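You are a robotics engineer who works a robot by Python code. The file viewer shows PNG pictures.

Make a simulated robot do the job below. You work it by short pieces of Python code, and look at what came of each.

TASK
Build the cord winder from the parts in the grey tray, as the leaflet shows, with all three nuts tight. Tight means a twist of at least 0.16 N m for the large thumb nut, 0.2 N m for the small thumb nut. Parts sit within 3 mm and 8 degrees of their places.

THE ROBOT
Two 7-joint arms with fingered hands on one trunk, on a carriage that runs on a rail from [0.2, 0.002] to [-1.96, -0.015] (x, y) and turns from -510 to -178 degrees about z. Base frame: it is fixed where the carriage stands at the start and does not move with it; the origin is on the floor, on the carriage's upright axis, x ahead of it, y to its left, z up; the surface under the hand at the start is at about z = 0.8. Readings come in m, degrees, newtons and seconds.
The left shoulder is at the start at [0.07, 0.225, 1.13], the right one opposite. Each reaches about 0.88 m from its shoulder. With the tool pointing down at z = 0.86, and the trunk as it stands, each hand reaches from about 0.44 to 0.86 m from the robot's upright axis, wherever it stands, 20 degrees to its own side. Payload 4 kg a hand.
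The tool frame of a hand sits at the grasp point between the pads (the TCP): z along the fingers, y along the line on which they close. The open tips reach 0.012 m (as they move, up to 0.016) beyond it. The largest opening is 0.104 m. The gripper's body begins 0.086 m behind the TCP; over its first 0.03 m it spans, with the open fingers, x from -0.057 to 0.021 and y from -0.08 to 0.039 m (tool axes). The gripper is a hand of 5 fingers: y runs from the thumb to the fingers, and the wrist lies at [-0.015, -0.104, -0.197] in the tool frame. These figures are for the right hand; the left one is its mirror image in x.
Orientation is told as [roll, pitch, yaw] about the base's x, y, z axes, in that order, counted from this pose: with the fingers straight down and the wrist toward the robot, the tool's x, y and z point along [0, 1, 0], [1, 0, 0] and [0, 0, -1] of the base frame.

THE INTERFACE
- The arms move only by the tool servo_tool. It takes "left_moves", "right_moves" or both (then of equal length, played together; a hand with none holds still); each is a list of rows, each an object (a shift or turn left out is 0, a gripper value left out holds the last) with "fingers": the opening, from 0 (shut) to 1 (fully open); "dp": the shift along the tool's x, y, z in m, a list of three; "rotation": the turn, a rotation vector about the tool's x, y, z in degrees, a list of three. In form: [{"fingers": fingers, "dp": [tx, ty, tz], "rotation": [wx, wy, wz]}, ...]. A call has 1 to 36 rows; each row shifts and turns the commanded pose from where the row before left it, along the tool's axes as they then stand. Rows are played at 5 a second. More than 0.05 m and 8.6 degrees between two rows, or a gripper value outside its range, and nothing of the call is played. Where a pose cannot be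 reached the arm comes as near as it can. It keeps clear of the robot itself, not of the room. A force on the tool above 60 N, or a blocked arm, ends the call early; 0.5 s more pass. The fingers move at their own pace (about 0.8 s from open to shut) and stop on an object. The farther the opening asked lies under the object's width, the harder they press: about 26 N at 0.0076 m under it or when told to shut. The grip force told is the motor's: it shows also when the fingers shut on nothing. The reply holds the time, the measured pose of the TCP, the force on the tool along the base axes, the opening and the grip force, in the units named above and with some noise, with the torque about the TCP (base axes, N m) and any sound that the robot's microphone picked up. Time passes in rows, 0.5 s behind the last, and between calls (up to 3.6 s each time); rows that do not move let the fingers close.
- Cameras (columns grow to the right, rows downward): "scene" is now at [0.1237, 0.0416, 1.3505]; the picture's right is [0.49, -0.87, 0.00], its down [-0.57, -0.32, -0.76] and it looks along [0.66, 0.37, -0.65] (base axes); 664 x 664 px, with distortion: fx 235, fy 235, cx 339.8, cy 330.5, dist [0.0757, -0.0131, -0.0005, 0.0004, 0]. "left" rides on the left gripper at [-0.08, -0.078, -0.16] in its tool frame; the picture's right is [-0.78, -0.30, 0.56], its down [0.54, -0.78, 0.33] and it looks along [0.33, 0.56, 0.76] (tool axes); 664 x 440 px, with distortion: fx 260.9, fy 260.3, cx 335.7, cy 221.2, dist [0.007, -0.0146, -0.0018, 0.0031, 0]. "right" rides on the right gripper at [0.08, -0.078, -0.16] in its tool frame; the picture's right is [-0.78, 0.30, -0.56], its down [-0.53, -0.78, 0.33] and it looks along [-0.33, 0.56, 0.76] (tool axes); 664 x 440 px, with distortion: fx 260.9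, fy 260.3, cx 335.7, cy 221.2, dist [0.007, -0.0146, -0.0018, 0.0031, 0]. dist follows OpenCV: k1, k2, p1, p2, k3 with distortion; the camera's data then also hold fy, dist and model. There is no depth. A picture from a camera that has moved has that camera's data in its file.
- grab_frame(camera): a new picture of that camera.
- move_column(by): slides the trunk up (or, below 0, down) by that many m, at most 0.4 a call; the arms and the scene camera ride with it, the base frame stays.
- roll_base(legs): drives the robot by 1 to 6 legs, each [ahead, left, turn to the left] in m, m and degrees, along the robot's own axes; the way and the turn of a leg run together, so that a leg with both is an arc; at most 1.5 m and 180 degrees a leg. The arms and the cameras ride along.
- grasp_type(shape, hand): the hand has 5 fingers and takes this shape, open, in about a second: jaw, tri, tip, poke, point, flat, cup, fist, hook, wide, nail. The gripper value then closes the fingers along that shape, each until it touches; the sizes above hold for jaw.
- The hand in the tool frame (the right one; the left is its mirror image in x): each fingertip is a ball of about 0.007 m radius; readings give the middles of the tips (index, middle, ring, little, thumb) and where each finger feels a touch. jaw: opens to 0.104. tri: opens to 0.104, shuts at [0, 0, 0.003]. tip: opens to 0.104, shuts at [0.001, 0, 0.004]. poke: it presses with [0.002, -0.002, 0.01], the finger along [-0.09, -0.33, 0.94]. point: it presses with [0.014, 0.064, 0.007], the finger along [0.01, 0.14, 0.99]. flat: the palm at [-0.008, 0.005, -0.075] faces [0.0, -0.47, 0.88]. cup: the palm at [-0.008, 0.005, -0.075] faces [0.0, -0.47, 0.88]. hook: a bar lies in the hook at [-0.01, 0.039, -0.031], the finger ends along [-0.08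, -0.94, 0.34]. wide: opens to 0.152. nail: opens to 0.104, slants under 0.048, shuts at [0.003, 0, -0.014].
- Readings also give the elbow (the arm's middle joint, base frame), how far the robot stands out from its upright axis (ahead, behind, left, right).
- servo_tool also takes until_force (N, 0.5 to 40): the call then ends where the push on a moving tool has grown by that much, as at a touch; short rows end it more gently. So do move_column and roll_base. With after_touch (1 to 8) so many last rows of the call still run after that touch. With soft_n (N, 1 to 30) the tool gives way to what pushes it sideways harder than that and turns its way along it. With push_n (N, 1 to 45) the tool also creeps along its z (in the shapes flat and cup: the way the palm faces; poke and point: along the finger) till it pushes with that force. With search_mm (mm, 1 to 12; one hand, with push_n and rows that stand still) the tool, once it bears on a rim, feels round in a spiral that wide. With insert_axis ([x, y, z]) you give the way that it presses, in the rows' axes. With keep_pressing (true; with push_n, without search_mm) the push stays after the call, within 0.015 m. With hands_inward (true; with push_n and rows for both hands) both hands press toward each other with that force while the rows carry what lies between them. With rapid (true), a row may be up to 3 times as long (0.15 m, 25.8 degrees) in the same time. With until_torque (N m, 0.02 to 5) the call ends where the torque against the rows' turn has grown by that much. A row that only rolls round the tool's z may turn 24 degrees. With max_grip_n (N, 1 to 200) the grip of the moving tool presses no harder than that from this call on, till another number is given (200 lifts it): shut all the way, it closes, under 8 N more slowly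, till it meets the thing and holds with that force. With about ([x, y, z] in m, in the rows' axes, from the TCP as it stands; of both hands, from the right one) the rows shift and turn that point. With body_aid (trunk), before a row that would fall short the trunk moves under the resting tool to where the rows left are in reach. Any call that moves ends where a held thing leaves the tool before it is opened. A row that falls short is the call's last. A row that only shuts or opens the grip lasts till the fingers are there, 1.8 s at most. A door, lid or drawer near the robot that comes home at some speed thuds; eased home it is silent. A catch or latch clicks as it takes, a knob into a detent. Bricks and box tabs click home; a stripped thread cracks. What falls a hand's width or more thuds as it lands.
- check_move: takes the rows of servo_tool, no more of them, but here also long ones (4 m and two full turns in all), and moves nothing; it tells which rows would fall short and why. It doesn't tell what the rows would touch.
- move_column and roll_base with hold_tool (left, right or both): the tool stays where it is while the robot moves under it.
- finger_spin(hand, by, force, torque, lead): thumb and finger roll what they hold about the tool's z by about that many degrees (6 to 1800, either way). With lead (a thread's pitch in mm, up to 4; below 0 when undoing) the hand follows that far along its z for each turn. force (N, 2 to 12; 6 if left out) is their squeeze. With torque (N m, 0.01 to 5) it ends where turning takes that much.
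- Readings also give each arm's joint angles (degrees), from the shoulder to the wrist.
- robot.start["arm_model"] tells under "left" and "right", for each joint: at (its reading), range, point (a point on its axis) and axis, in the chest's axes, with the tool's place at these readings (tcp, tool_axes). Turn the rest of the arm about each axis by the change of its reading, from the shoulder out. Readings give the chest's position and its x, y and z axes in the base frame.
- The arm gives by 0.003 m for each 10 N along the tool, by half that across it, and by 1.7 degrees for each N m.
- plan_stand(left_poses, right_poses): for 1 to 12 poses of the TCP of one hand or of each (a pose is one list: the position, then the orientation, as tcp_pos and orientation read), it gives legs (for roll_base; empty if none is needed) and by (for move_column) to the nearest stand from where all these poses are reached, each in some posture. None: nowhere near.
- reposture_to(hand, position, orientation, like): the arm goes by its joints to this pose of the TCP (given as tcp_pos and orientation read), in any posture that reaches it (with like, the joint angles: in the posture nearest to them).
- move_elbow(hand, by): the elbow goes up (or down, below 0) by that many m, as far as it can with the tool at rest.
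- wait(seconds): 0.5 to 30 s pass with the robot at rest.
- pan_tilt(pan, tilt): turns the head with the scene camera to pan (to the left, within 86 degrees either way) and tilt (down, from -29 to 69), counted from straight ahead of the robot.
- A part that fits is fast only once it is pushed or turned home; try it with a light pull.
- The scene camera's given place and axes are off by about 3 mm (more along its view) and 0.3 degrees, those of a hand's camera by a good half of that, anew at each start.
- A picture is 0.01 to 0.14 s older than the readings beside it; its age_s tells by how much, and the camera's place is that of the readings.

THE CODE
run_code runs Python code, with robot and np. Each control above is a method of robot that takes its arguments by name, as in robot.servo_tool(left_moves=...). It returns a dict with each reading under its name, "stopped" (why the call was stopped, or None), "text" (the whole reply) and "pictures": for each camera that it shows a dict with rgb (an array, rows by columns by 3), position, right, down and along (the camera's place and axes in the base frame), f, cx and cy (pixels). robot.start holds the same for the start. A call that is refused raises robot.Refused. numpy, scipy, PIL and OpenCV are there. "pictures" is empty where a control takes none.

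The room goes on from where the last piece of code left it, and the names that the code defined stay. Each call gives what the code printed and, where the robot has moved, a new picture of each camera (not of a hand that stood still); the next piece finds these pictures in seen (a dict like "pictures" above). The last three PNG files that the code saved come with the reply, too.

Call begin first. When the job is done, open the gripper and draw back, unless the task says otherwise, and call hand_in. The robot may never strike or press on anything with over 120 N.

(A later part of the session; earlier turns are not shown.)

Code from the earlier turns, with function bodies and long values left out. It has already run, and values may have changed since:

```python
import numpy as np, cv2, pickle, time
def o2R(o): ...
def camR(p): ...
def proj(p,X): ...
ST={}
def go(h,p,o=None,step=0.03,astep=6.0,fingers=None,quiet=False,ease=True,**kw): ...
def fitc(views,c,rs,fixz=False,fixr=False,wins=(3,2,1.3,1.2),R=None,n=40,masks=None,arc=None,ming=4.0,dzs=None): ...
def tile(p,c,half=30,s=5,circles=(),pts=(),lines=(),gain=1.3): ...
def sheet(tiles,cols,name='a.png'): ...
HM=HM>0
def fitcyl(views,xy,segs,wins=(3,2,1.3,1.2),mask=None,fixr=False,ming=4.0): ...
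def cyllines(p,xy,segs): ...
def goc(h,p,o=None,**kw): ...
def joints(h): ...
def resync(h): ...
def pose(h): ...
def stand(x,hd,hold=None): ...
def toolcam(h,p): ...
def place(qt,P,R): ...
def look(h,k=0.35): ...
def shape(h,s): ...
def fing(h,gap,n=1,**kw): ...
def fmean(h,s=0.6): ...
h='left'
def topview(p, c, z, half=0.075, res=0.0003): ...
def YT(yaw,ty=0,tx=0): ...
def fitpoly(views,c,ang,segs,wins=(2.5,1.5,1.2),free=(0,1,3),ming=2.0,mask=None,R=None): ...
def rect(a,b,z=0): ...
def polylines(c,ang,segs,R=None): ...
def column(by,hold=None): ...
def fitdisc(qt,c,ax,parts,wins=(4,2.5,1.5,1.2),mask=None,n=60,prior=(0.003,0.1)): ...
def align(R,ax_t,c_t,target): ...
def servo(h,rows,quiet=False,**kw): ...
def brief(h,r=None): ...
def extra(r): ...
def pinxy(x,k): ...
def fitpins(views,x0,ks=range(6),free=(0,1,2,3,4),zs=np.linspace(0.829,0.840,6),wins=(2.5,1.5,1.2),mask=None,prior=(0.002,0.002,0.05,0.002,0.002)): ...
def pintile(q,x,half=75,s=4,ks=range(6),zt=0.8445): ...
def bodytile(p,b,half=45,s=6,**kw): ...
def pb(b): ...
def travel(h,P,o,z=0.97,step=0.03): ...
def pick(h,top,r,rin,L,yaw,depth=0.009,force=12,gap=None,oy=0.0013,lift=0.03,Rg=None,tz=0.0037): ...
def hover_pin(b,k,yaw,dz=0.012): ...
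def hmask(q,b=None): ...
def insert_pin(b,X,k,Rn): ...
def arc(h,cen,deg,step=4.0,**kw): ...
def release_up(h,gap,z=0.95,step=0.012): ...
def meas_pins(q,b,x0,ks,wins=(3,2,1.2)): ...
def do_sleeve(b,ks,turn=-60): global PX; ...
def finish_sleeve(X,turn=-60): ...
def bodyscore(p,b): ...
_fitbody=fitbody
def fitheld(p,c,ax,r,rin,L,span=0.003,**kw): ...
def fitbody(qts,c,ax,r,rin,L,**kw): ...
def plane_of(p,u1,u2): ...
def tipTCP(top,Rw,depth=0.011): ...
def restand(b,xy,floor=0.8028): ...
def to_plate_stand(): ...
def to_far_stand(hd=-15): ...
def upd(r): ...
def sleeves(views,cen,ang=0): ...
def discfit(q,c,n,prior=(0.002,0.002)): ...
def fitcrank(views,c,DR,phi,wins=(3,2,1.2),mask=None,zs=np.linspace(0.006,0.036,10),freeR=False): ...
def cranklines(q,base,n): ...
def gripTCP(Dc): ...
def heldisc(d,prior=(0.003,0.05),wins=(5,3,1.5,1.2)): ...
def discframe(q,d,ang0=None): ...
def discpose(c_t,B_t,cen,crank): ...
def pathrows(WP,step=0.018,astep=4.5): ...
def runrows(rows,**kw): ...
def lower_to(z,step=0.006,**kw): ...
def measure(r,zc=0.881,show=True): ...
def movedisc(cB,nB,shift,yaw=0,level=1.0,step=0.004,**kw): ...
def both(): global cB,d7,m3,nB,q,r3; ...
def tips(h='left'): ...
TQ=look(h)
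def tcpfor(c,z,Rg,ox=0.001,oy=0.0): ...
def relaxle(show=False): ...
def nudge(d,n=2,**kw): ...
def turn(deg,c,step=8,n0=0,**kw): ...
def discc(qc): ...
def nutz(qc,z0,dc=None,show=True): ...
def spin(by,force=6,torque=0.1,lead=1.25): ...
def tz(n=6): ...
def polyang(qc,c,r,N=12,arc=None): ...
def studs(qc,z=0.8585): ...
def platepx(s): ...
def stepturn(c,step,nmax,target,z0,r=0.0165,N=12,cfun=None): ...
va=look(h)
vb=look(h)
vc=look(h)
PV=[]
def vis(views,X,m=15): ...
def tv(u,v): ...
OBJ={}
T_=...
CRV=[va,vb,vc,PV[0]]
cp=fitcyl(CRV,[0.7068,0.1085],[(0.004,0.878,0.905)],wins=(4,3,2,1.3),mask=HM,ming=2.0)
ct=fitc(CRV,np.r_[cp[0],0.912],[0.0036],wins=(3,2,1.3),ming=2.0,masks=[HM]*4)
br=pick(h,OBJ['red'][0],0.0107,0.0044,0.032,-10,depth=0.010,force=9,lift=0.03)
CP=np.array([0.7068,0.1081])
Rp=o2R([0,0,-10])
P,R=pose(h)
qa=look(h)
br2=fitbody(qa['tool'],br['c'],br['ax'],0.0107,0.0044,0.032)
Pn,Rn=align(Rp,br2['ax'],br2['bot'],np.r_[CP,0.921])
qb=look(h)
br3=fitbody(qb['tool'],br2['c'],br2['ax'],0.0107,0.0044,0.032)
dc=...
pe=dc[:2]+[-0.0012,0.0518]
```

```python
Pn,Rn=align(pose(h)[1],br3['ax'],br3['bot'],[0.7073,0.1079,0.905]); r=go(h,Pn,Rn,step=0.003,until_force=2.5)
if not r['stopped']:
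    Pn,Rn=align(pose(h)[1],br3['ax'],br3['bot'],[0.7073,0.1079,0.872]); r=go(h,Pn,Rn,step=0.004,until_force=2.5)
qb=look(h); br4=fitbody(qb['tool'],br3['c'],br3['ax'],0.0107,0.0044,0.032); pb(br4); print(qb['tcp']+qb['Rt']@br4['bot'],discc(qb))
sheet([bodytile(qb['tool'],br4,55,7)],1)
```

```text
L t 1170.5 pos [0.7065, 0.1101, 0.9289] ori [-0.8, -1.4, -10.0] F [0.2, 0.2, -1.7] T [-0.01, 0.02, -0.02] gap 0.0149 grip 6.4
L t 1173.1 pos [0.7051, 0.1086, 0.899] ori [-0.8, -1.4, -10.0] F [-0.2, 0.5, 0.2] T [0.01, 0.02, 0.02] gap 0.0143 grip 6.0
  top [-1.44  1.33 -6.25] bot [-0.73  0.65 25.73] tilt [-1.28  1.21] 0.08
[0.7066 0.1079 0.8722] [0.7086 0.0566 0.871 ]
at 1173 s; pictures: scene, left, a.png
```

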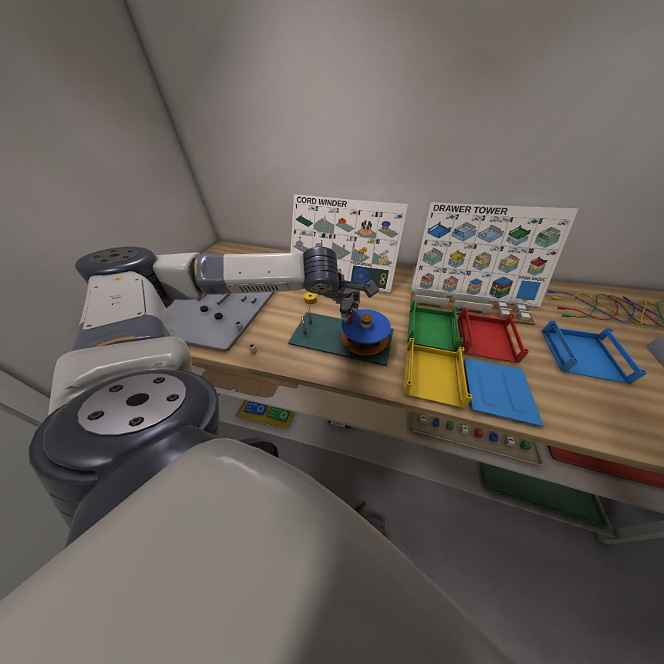

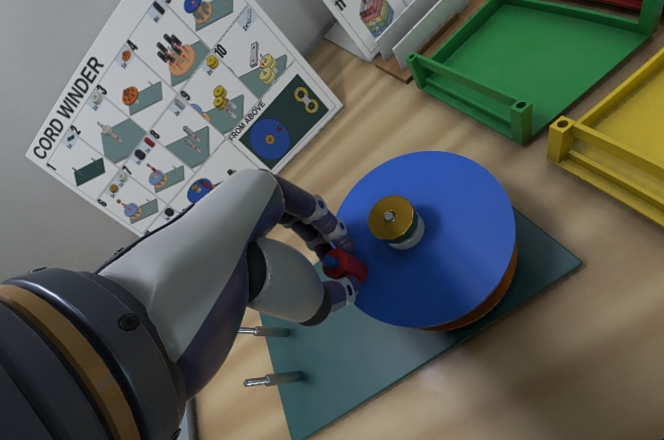

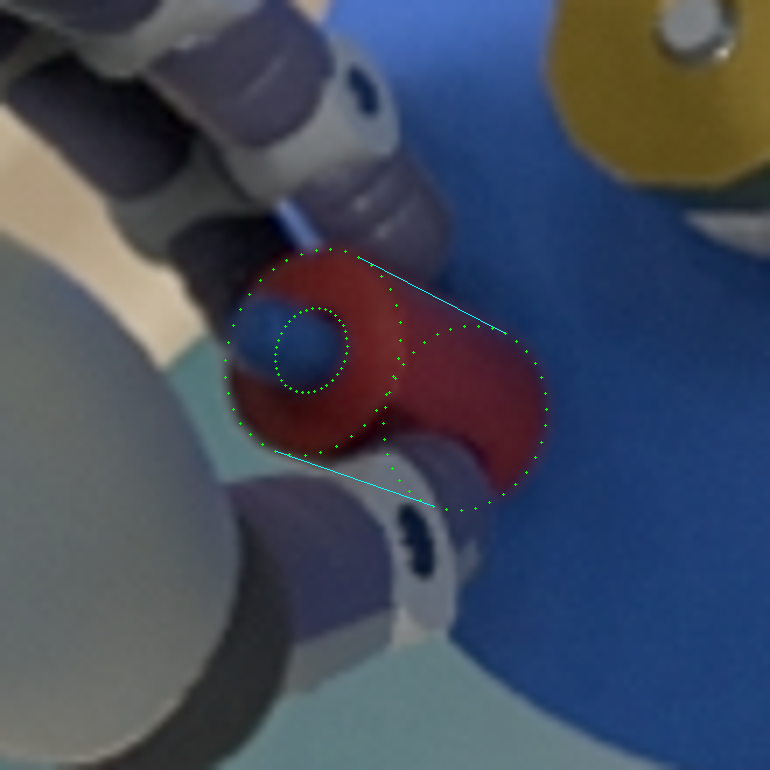

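```python
release_up(h,0.036,z=0.96); ra=look(h)
goc(h,[0.71,0.12,0.955],[0,0,-55],quiet=True); rb_=look(h)
print('red top',fitc([ra,rb_],[0.7066,0.108,0.9045],[0.0107])); print(discc(ra),discc(rb_))
goc(h,[0.72,0.30,0.97],[0,0,0],quiet=True)
CAP=np.array([0.8144,0.616,0.814]); KV=[]
for P_,yaw in (([0.79,0.58,0.93],20),([0.815,0.616,0.87],20),([0.815,0.616,0.87],70),([0.815,0.66,0.87],70),([0.85,0.62,0.87],30)):
    try: goc(h,P_,[0,0,yaw],quiet=True); KV.append(look(h))
    except RuntimeError as e: print(P_,yaw,e)
joints(h)
sheet([tile(p,CAP-[0,0,0.004],28,8,gain=2.0) for p in KV]+[tile(ra,[0.7066,0.108,0.9],28,8)],3)
```

```text
L t 1178.3 pos [0.7053, 0.1089, 0.9592] ori [-0.8, -1.4, -10.1] F [-0.3, 0.7, -0.3] T [-0.03, -0.01, 0.02] gap 0.0363 grip 0.1
red top (array([0.7065, 0.1075, 0.9035]), array([0.011]), 0.19, 75)
[0.708  0.0559 0.8725] [0.7078 0.0563 0.8703]
   j [62.9, 76.2, -60.7, 28.8, 79.1, -49.3, 8.3] elbow [0.4691, 0.434, 1.0936] out [0.489, 2.105, 0.943, 1.088]
at 1195 s; pictures: scene, left, a.png
```

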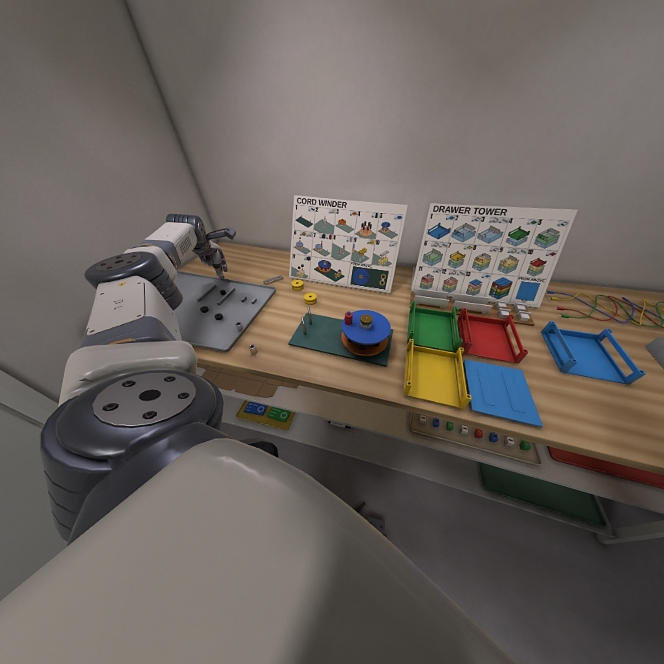

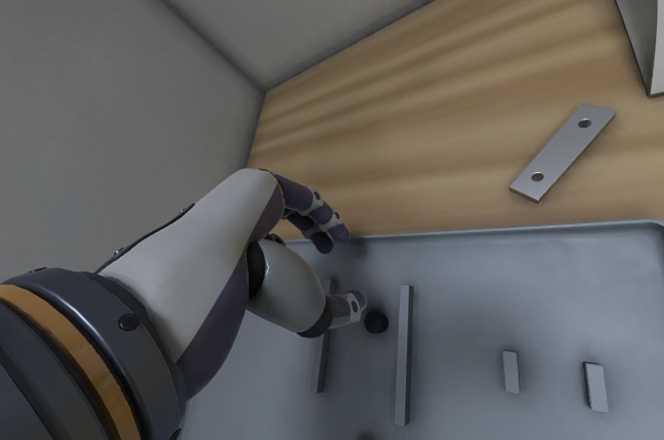

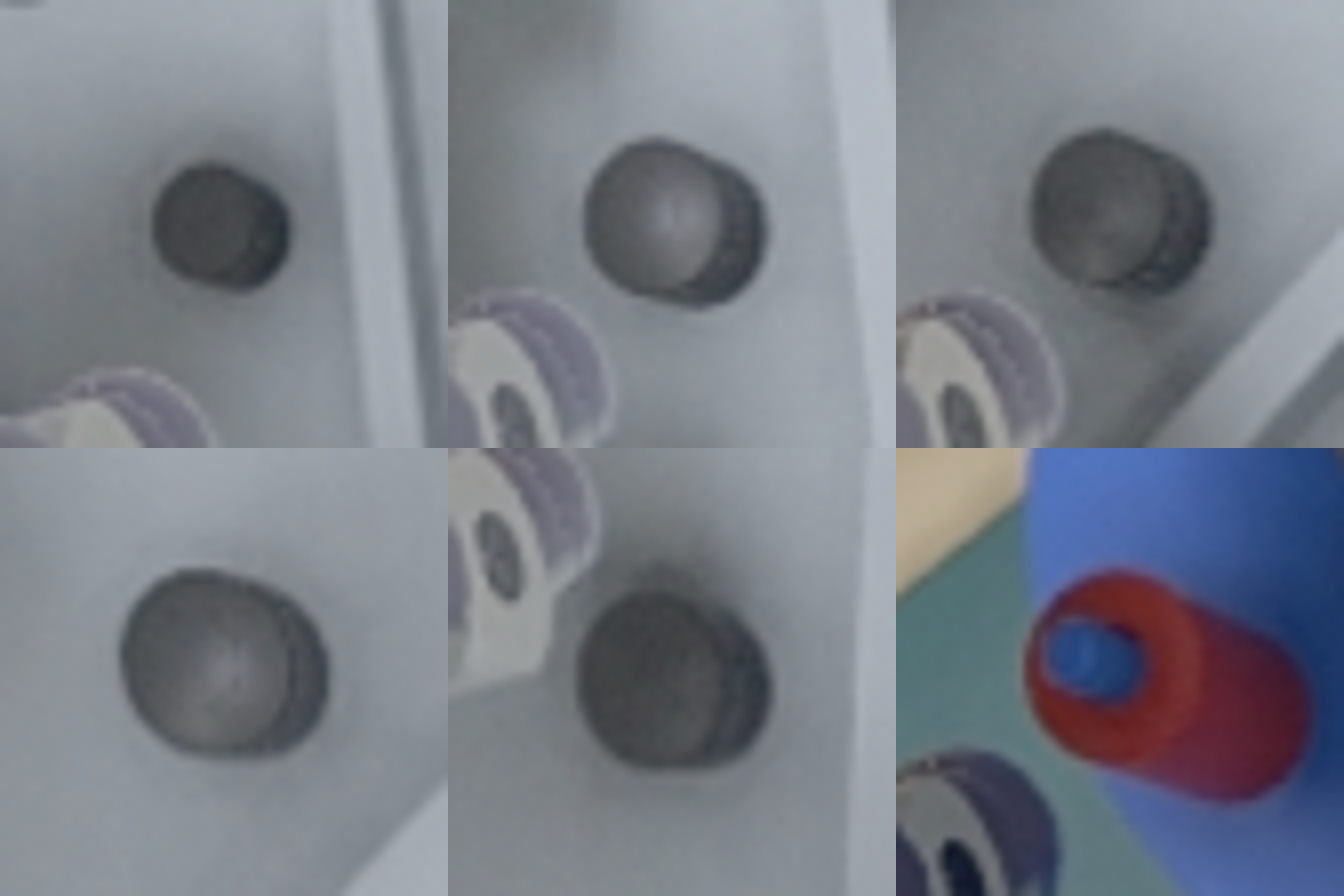

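```python
res=[]
for L_ in (0.010,0.012,0.014):
  for r_ in (0.008,0.0085,0.009):
    b=_fitbody(KV,[0.8144,0.616,0.8028+L_],[0,0,1],r_,None,L_,wins=(3,2,1.3),tprior=0.001,zprior=0.003); res.append(b); print(L_,r_,end=''); pb(b)
bc=min(res,key=lambda b:b['med'])
sheet([bodytile(p,bc,28,8,gain=2.0) for p in KV],3)
```

```text
0.01 0.008  top [815.05 616.21 813.78] bot [815.05 616.21 803.78] tilt [-0.    0.01] 0.26
0.01 0.0085  top [814.88 617.12 813.83] bot [814.88 617.11 803.83] tilt [-0.01  0.03] 0.35
0.01 0.009  top [814.79 617.49 813.36] bot [814.79 617.49 803.36] tilt [0.   0.02] 0.21
0.012 0.008  top [814.81 616.34 815.55] bot [814.81 616.34 803.55] tilt [-0.01  0.01] 0.35
0.012 0.0085  top [814.77 617.23 814.56] bot [814.78 617.23 802.56] tilt [-0.02  0.02] 0.27
0.012 0.009  top [814.74 617.55 814.12] bot [814.74 617.55 802.12] tilt [ 0.01 -0.  ] 0.29
0.014 0.008  top [814.69 616.52 816.43] bot [814.69 616.52 802.43] tilt [-0.01 -0.01] 0.31
0.014 0.0085  top [814.75 617.36 815.15] bot [814.75 617.36 801.15] tilt [-0.   -0.02] 0.26
0.014 0.009  top [814.72 617.61 815.13] bot [814.72 617.62 801.13] tilt [-0.   -0.07] 0.36
at 1195 s; pictures: a.png
```

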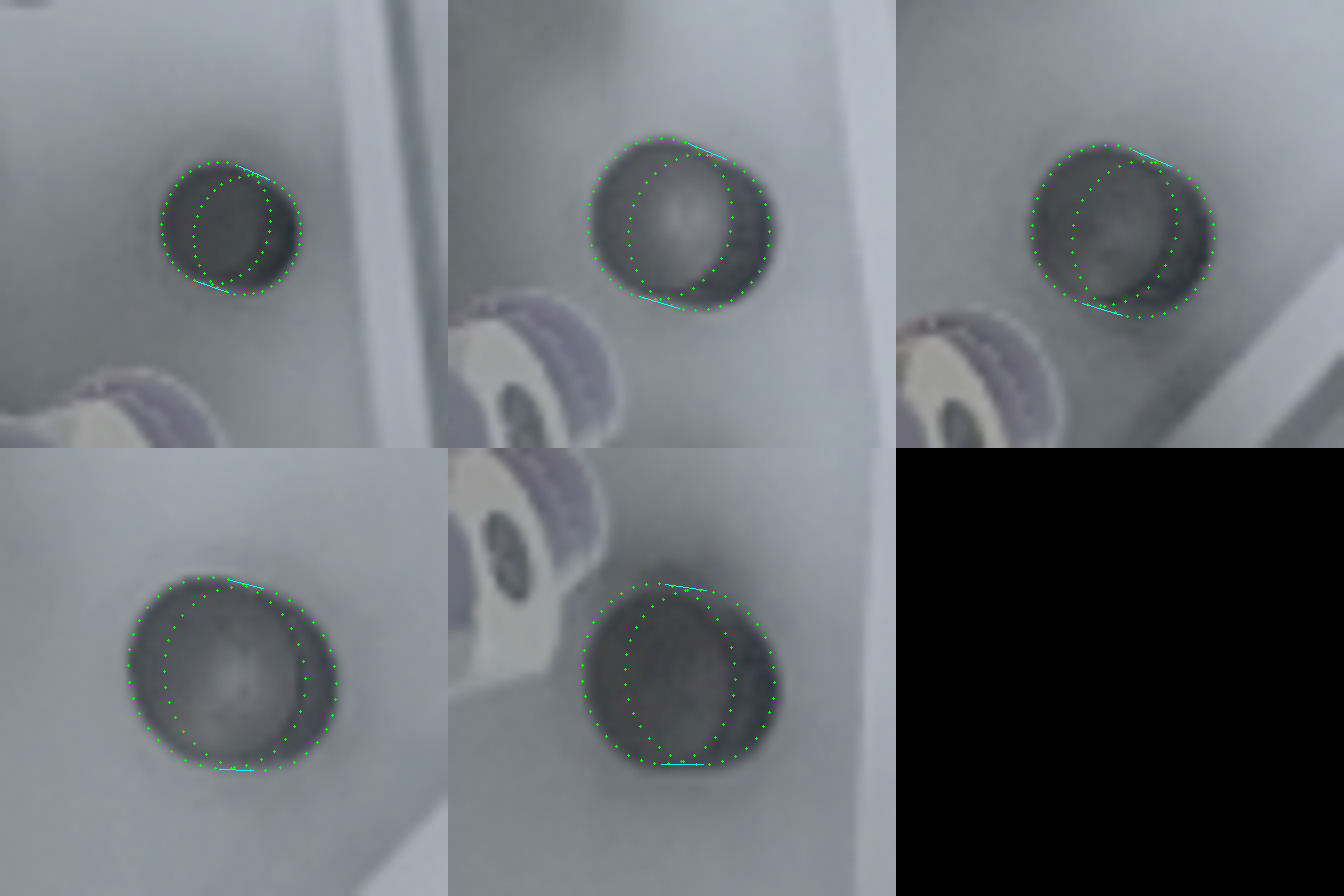

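```python
def lowpick(top,r,rin,L,yaw,floor,force=9,gap=None,oy=0.001,ox=0.0,lift=0.03,back=0.0010):
    Rg=o2R([0,0,yaw]); top=np.array(top,float); gap=gap or 2*r+0.016
    if abs(ST[h+'_finger_gap']-gap)>0.003: fing(h,gap,1,quiet=True)
    goc(h,tcpfor(top,floor+0.06,Rg,ox,oy),Rg,step=0.02,quiet=True); q1=look(h)
    b1=_fitbody(q1,top,[0,0,1],r,rin,L,wins=(4,3,2,1.3),tprior=0.001,zprior=0.0001)
    goc(h,tcpfor(b1['c'],floor+0.034,Rg,ox,oy),Rg,step=0.01,quiet=True); q2=look(h)
    b2=_fitbody(q2,b1['c'],[0,0,1],r,rin,L,tprior=0.001,zprior=0.0001); pb(b1); pb(b2)
    if np.linalg.norm(b1['c']-b2['c'])>0.0022 or np.linalg.norm(b2['c']-top)>0.004 or b2['med']>0.35:
        sheet([bodytile(q1,b1),bodytile(q2,b2)],2); raise RuntimeError('fit doubtful')
    c=(b1['c']+2*b2['c'])/3
    rr=go(h,tcpfor(c,floor+0.0165,Rg,ox,oy),Rg,step=0.004,until_force=2.5,quiet=True)
    if rr['stopped']: brief(h); sheet([bodytile(look(h),b2)],1); raise RuntimeError('touched on the way down')
    P,R=pose(h); rr=go(h,P-[0,0,0.006],R,step=0.0012,until_force=2,ease=False,quiet=True); P,R=pose(h); print('floor at tcp z',P[2],rr['stopped'] is not None)
    if rr['stopped']: go(h,P+[0,0,back+0.0002],R,step=0.002,quiet=True)
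    fing(h,0,1,max_grip_n=force,quiet=True); rr=servo(h,[{}]*3); print('  touch',rr.get(h+'_touch'))
    P,R=pose(h); q3=look(h)
    b3=fitbody(q3['tool'],R.T@(c-P),R.T@[0,0,1.],r,rin,L); pb(b3)
    go(h,P+[0,0,lift],R,step=0.007); q4=look(h)
    b4=fitbody(q4['tool'],b3['c'],b3['ax'],r,rin,L); pb(b4)
    sheet([bodytile(q2,b2,40,7,gain=1.7),bodytile(q3['tool'],b3,40,7,gain=1.7),bodytile(q4['tool'],b4,40,7,gain=1.7)],3)
    return b4
bk=lowpick([0.8148,0.6173,0.8138],0.0089,None,0.011,18,0.8028,force=10)
```

```text
top [814.49 617.31 813.8 ] bot [814.49 617.31 802.8 ] tilt [0.   0.01] 0.09
  top [814.01 617.42 813.8 ] bot [814.01 617.42 802.8 ] tilt [0.   0.01] 0.13
floor at tcp z 0.816 True
L t 1204.3 pos [0.8132, 0.616, 0.8179] ori [0.0, 0.0, 18.0] F [-0.4, 0.0, -0.2] T [-0.02, -0.01, 0.02] gap 0.0109 grip 9.5
  touch [[-0.006, 0.0072, 0.0044], [0.0057, 0.0065, 0.004], None, None, [-0.0001, -0.008, 0.0028]]
  top [0.04 1.46 3.41] bot [-0.21 -0.18 14.28] tilt [1.29 8.56] 0.16
L t 1206.3 pos [0.813, 0.6173, 0.8483] ori [0.0, 0.0, 18.0] F [-0.2, 0.2, 0.1] T [-0.02, -0.04, -0.01] gap 0.0109 grip 9.7
  top [5.65 4.07 3.93] bot [ 4.56  6.9  14.51] tilt [  5.69 -14.91] 0.19
at 1206 s; pictures: scene, left, a.png
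```

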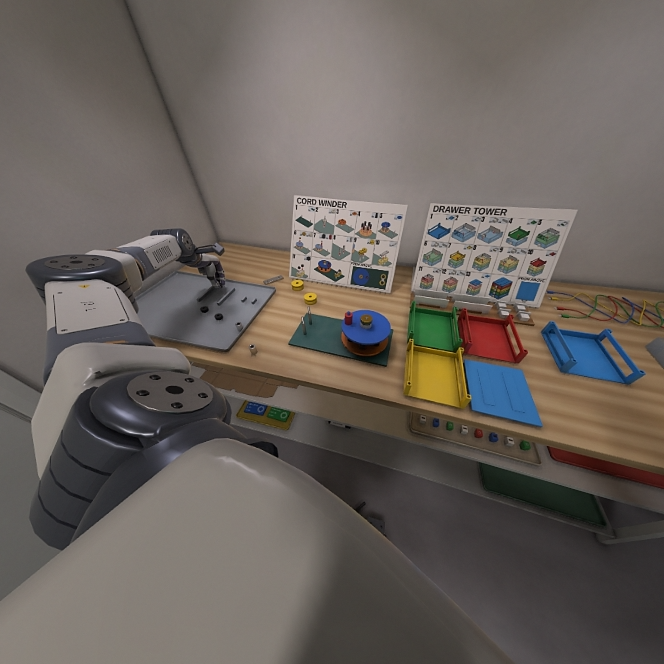

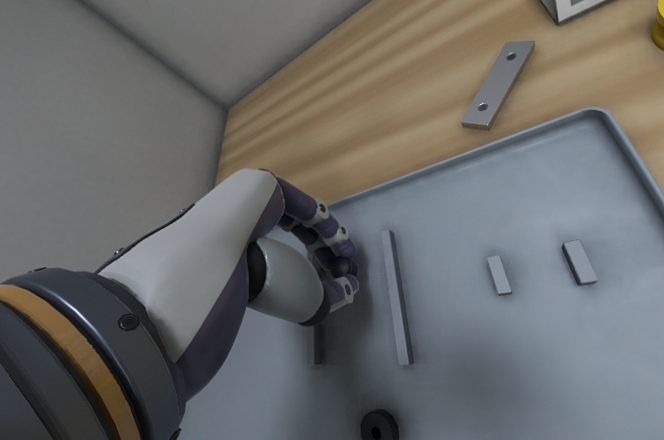

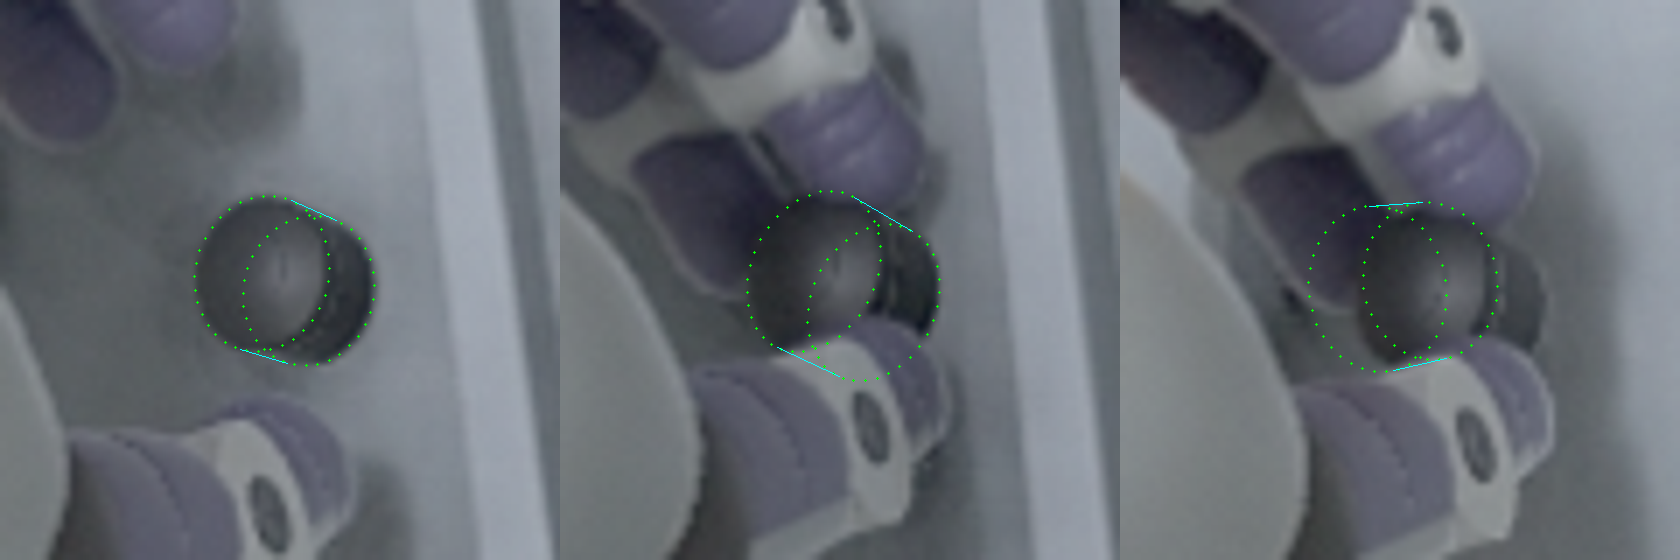

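```python
def capfit(q_,c0=(-0.0002,0.0008,0.0034),tp=0.02):
    return _fitbody(q_['tool'],c0,[0,0,-1],0.0089,None,0.011,wins=(2,1.5,1.2),tprior=tp)
pb(capfit(look(h)))
P,R=pose(h); goc(h,[0.79,0.58,0.96],R,step=0.015,quiet=True)
goc(h,[0.72,0.30,0.97],[0,0,0],step=0.02,quiet=True)
Rp=o2R([0,0,-10]); CP=np.array([0.7068,0.1079])
goc(h,np.r_[CP,0.955]-Rp@[0,0.0007,0.0145],Rp,step=0.02); qa=look(h); print(ST.get('left_touch'))
k1=capfit(qa); pb(k1)
rt=fitc([qa],[0.7066,0.108,0.9045],[0.0108],fixz=True,wins=(3,2,1.3)); print(rt,discc(qa))
pt=fitc([qa],[0.7066,0.108,0.914],[0.0036],fixz=True,wins=(2,1.3)); print(pt)
sheet([bodytile(qa['tool'],k1,40,8,gain=1.8),tile(qa['tool'],k1['c'],40,8,gain=1.8),tile(qa,rt[0],40,8,circles=[(rt[0],rt[1][0]),(pt[0],pt[1][0])])],3)
```

```text
top [0.09 1.21 3.41] bot [ 0.76  0.53 14.37] tilt [-3.49  3.56] 0.15
L t 1216.1 pos [0.7057, 0.1067, 0.9682] ori [0.1, -0.1, -9.9] F [-0.4, -0.1, -0.1] T [0.0, 0.02, 0.02] gap 0.011 grip 10.1
[[-0.0052, 0.0067, 0.0045], [0.0063, 0.0074, 0.0038], None, None, [0.0012, -0.0088, 0.0031]]
  top [0.13 0.65 3.4 ] bot [ 0.25  0.07 14.39] tilt [-0.62  3.01] 0.11
(array([0.7066, 0.1084, 0.9045]), array([0.0109]), 0.1, 41) [0.708  0.0567 0.8728]
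(array([0.7063, 0.1087, 0.914 ]), array([0.0033]), 0.15, 41)
at 1216 s; pictures: scene, left, a.png
```

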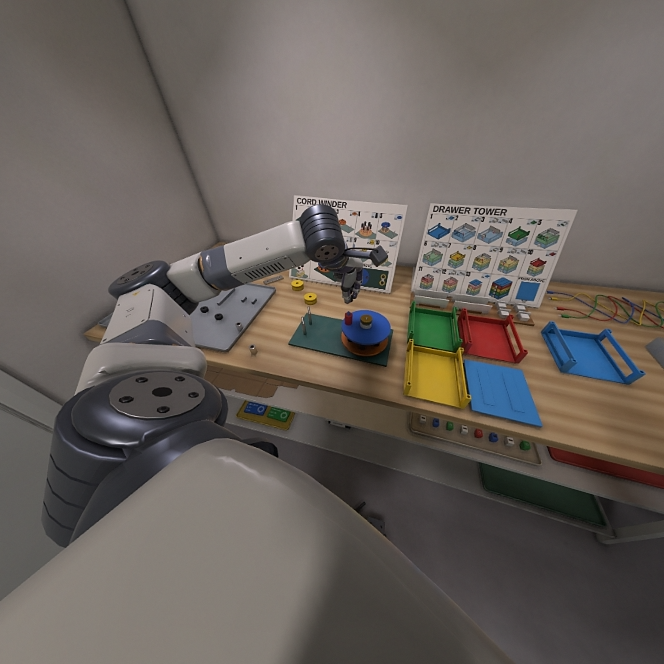

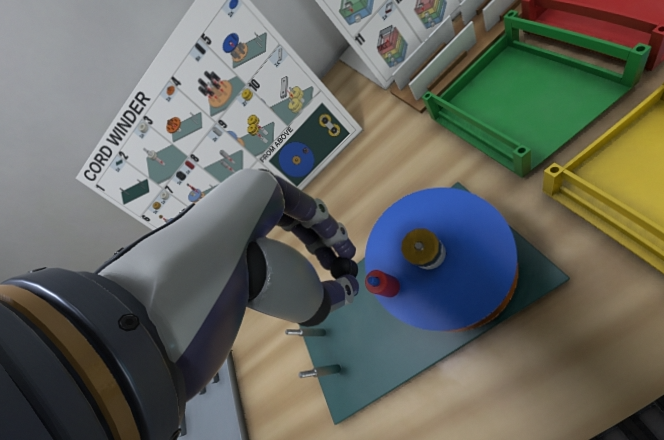

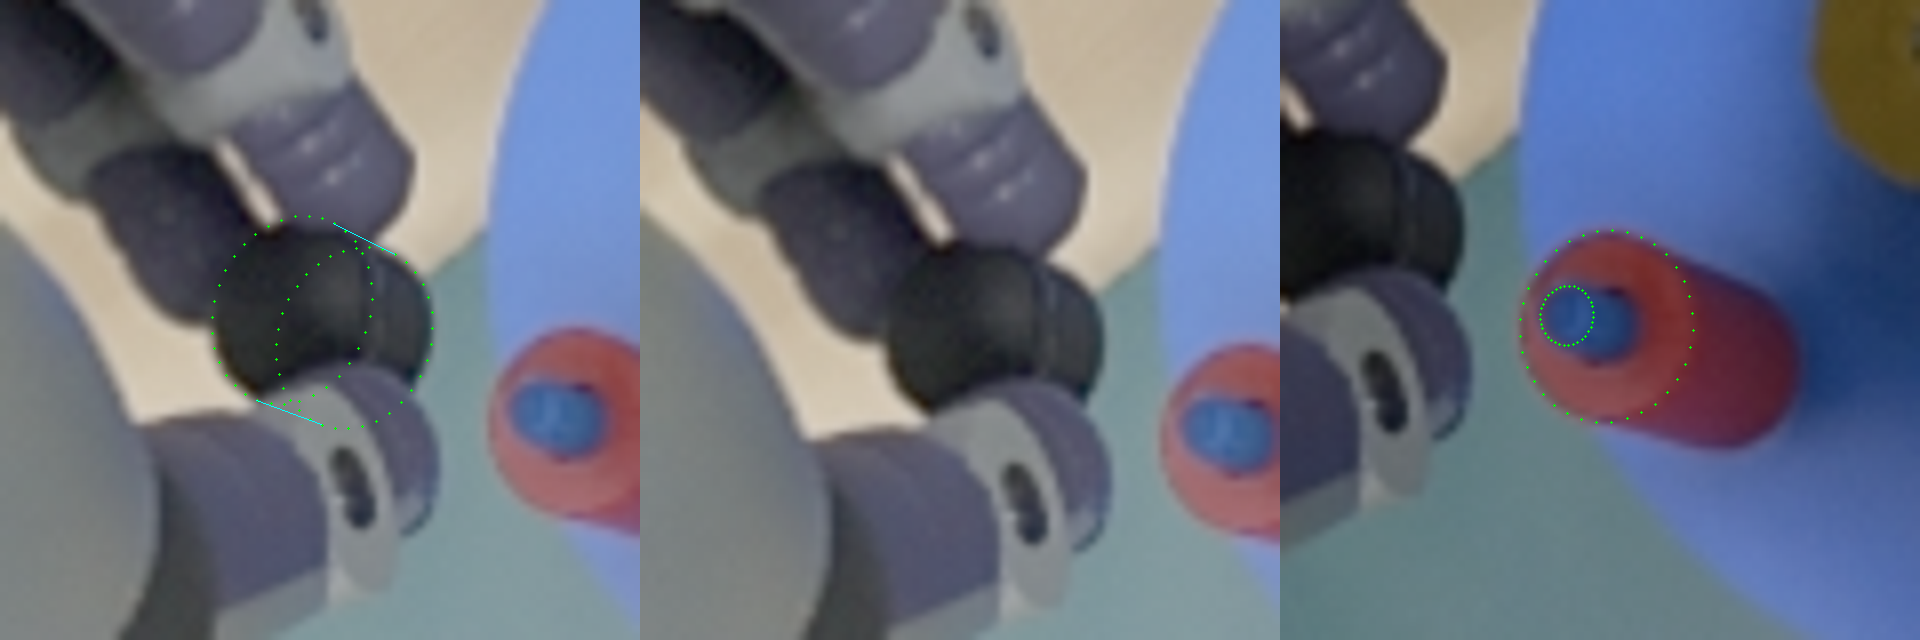

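```python
kb=np.array([0.0002,0.0003,0.0144])
def relcap(show=True):
    qb=look(h); k=capfit(qb,tp=0.01)
    v=qb['position']-np.r_[CP,0.9]; az=np.degrees(np.arctan2(v[1],v[0]))
    rt=fitc([qb],[0.7066,0.108,0.9045],[0.0109],fixz=True,fixr=True,wins=(2,1.3),arc=(az-100,az+30))
    dc=discc(qb); cb=qb['tcp']+qb['Rt']@k['bot']
    print('cap bot',cb,'tool',k['bot'],'sleeve',rt[0],rt[2],'disc+',dc+[-0.0015,0.0518,0])
    if show: sheet([bodytile(qb['tool'],k,45,8,gain=1.8),tile(qb,rt[0],45,8,circles=[(rt[0],rt[1][0])],gain=1.8)],2)
    return cb,rt[0],dc
go(h,np.r_[0.7066,0.1083,0.920]-Rp@kb,Rp,step=0.007,until_force=2.5); cb,rt,dc=relcap()
```

```text
L t 1218.2 pos [0.7056, 0.1095, 0.9344] ori [0.0, -0.1, -9.9] F [0.8, 0.0, 0.6] T [-0.01, 0.0, 0.01] gap 0.011 grip 9.9
cap bot [0.7058 0.1092 0.9202] tool [ 0.0001 -0.0002  0.0143] sleeve [0.7069 0.108  0.9045] 0.07 disc+ [0.7071 0.108  0.8721]
at 1218 s; pictures: scene, left, a.png
```

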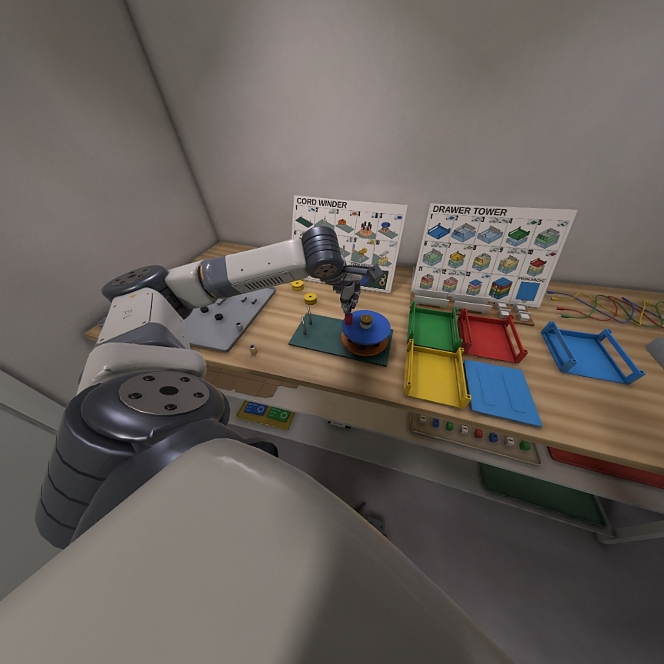

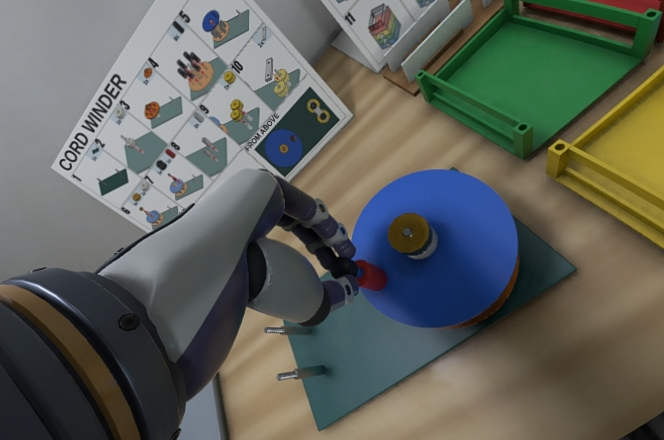

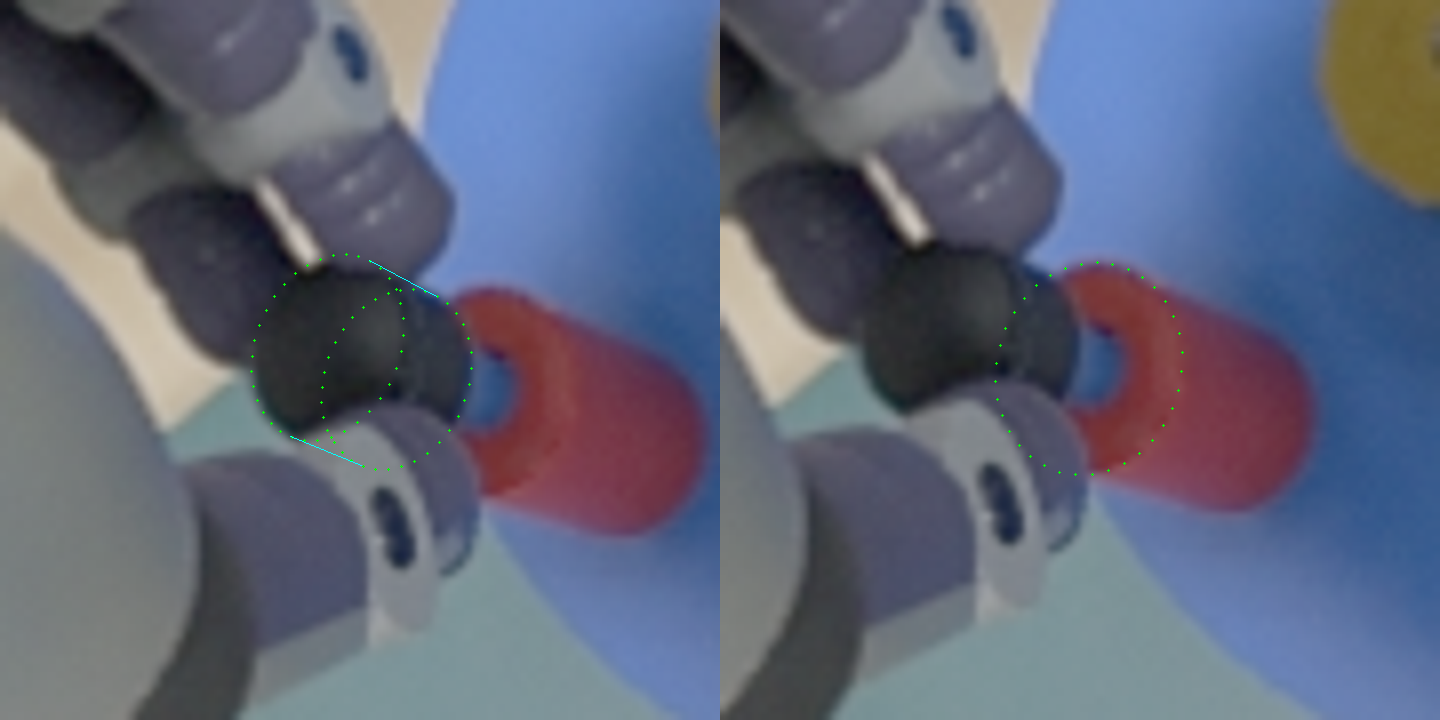

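```python
kb=np.array([0.0001,0.0,0.0144]); kax=np.array([0,0.045,-1.0]); kax/=np.linalg.norm(kax)
P,R=pose(h); cur=P+R@kb; e=np.r_[(rt[:2]+[0,0.0002]-cb[:2]),-0.003]
Pn,Rn=align(R,kax,kb,cur+e); go(h,Pn,Rn,step=0.002,until_force=2.5); cb,rt,dc=relcap()
e=np.r_[(rt[:2]+[0,0.0002]-cb[:2]),-0.0015]; P,R=pose(h); r=go(h,P+e,R,step=0.002,until_force=2.5); cb,rt,dc=relcap()
```

```text
L t 1219.4 pos [0.7066, 0.1066, 0.9309] ori [0.0, -2.6, -9.9] F [-0.9, 0.1, 0.0] T [0.02, 0.01, -0.02] gap 0.011 grip 10.2
cap bot [0.7066 0.1075 0.917 ] tool [0.0002 0.0001 0.0143] sleeve [0.7064 0.1084 0.9045] 0.09 disc+ [0.7066 0.1087 0.8716]
L t 1220.0 pos [0.7065, 0.1081, 0.93] ori [0.0, -2.6, -9.9] F [0.2, -0.3, -0.1] T [0.04, 0.02, 0.0] gap 0.011 grip 10.2
cap bot [0.7073 0.1082 0.9157] tool [0.0002 0.0001 0.0143] sleeve [0.7069 0.1085 0.9045] 0.1 disc+ [0.7073 0.1082 0.8715]
at 1220 s; pictures: scene, left, a.png
```

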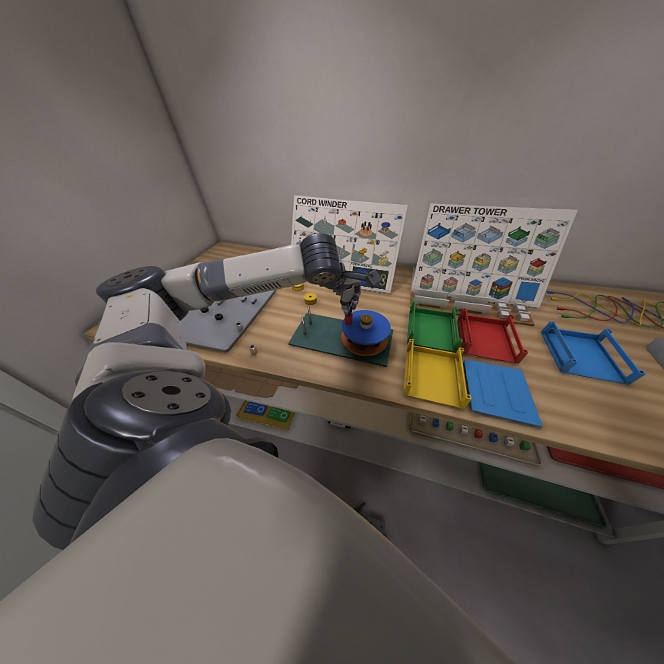

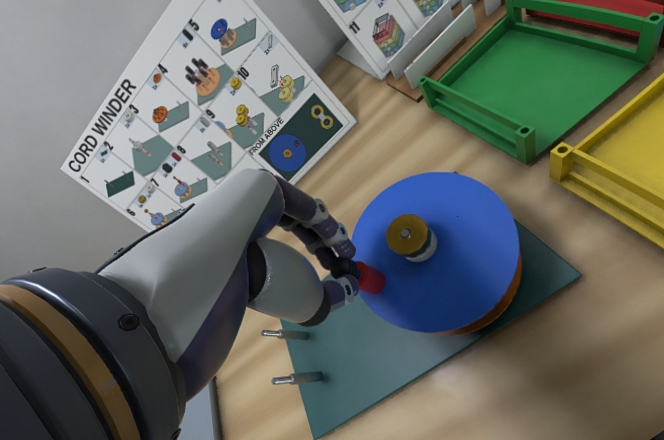

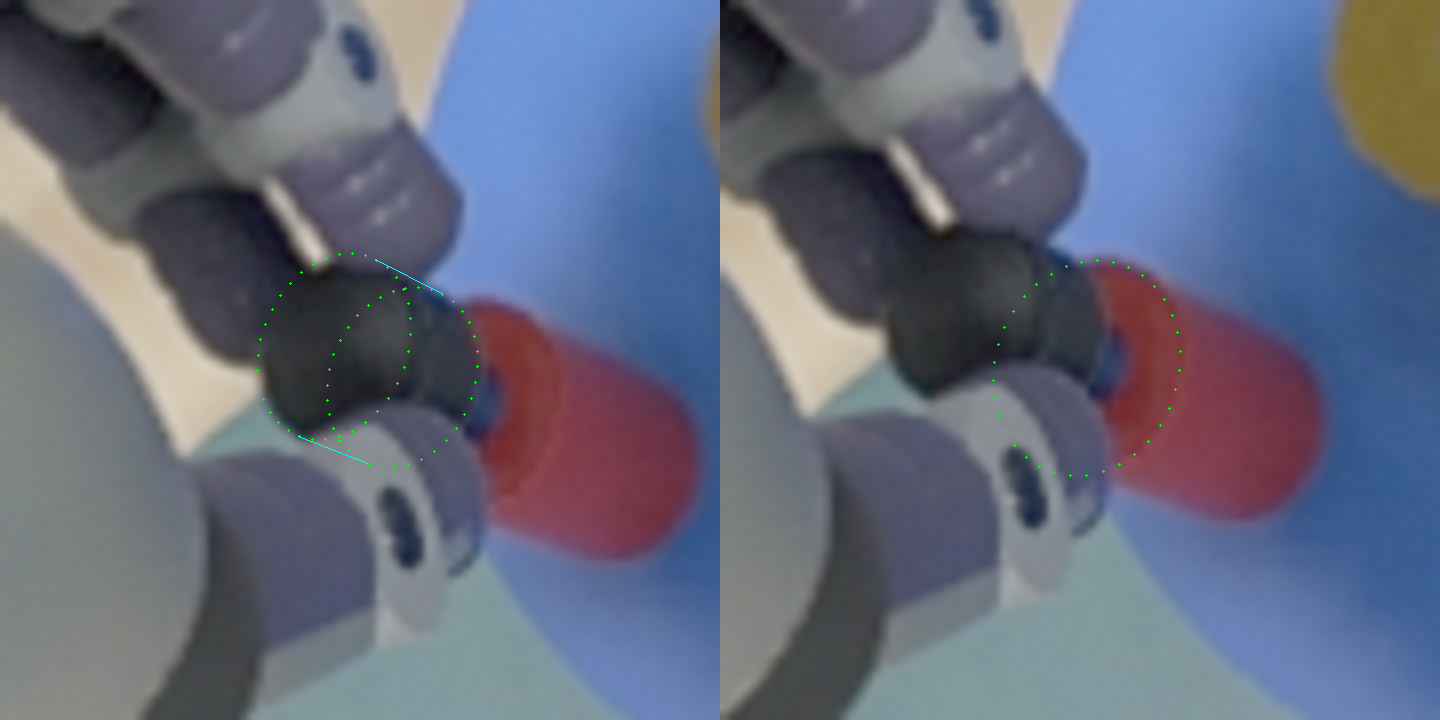

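```python
P,R=pose(h); r=go(h,P+[-0.0002,0.0002,-0.012],R,step=0.0015,until_force=3,ease=False); cb,rt,dc=relcap(); print(fmean(h),r.get('left_touch'))
```

```text
L t 1222.1 pos [0.7057, 0.1079, 0.9195] ori [0.0, -2.6, -9.9] F [0.8, 0.4, 1.4] T [0.02, 0.01, -0.01] gap 0.011 grip 10.0
cap bot [0.7065 0.1085 0.9047] tool [0.0004 0.0002 0.0143] sleeve [0.7065 0.1083 0.9045] 0.12 disc+ [0.707  0.1086 0.8717]
[0.09 0.48 1.36] [[-0.0049, 0.0072, 0.0026], [0.0064, 0.0067, 0.0033], None, None, [0.0009, -0.0087, 0.0033]]
at 1223 s; pictures: scene, left, a.png
```

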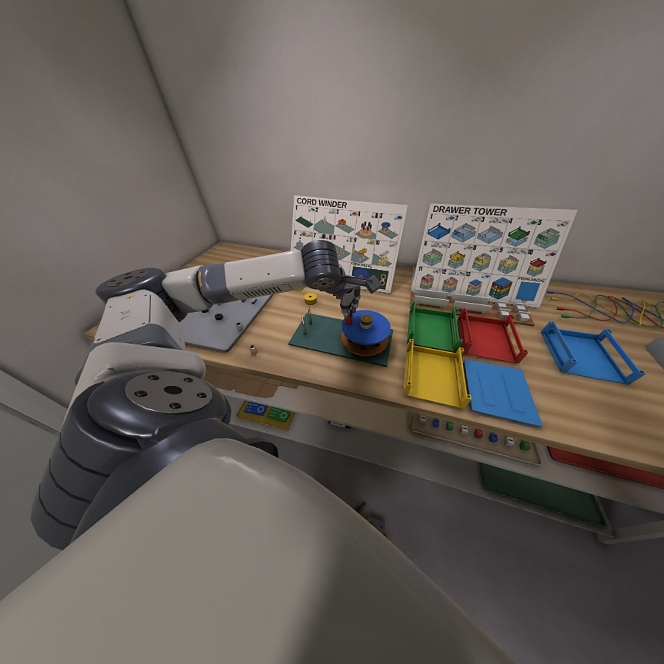

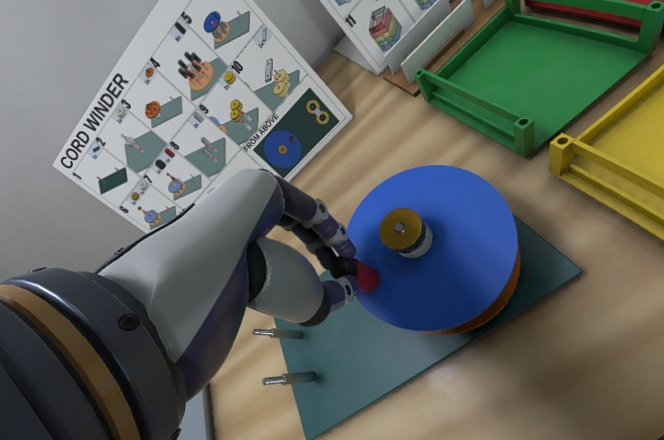

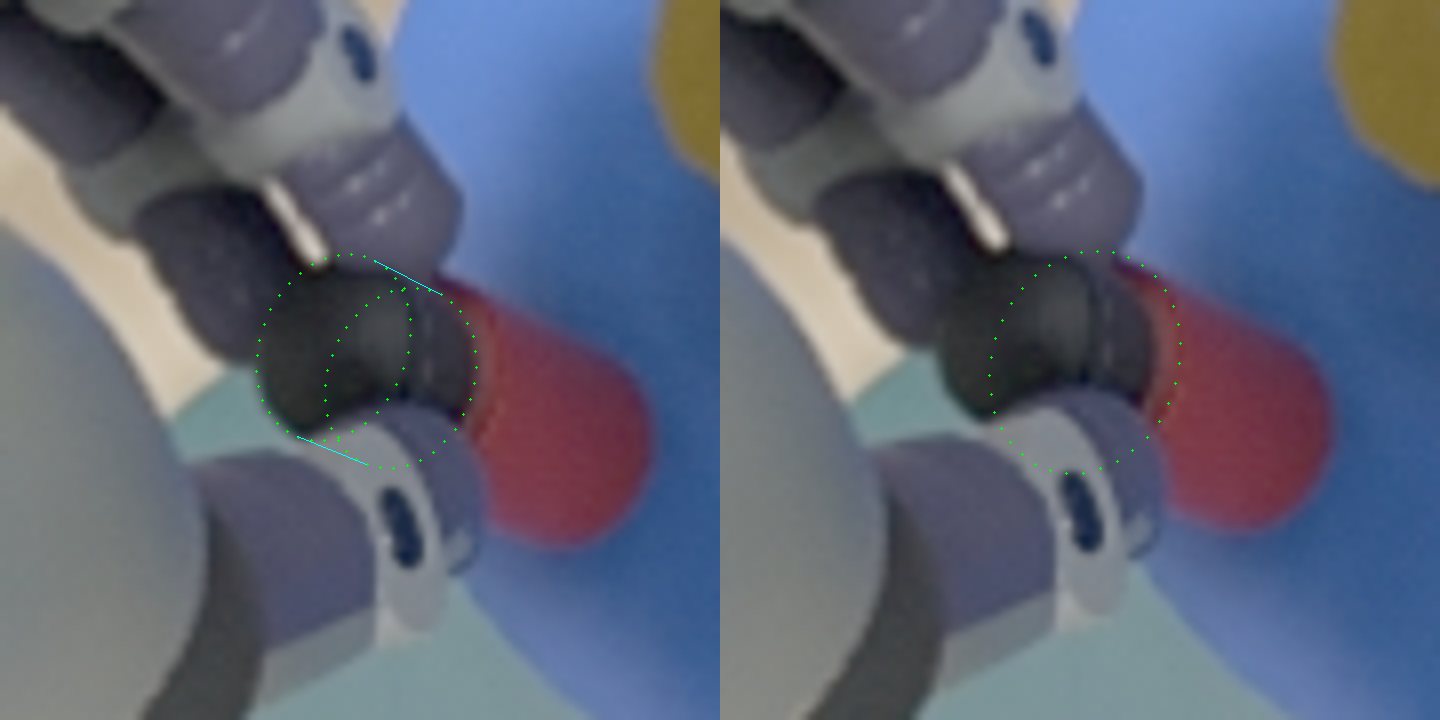

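```python
r=servo(h,[{}]*10,push_n=6,max_grip_n=14); print(r.get('left_mean force'),r.get('left_touch')); cb,rt,dc=relcap(False)
P,R=pose(h); r=go(h,P+[0,0,0.0045],R,step=0.0012,until_force=8,ease=False); print(fmean(h),r.get('left_touch')); cb,rt,dc=relcap()
```

```text
L t 1224.8 pos [0.7061, 0.1095, 0.9157] ori [0.1, -2.8, -9.7] F [-0.6, 1.8, 4.6] T [0.03, 0.04, -0.03] gap 0.0111 grip 14.5
[-0.37, 1.4, 4.11] [[-0.0044, 0.0058, 0.0017], [0.0068, 0.0068, 0.0027], None, None, [0.0013, -0.0083, 0.002]]
cap bot [0.7071 0.1073 0.9018] tool [-0.0018  0.0006  0.0142] sleeve [0.7068 0.109  0.9045] 0.08 disc+ [0.7074 0.1091 0.872 ]
L t 1226.0 pos [0.7052, 0.1067, 0.9177] ori [0.1, -2.6, -9.8] F [0.4, -0.8, 1.5] T [-0.02, 0.01, -0.01] gap 0.0107 grip 13.8
[ 0.36  0.2  -0.07] [[-0.0052, 0.0058, 0.0022], [0.0069, 0.0073, 0.0016], None, None, [0.0019, -0.0089, 0.0025]]
cap bot [0.7082 0.109  0.9042] tool [0.0016 0.0016 0.0144] sleeve [0.7071 0.1075 0.9045] 0.11 disc+ [0.7071 0.1079 0.8727]
at 1227 s; pictures: scene, a.png
```

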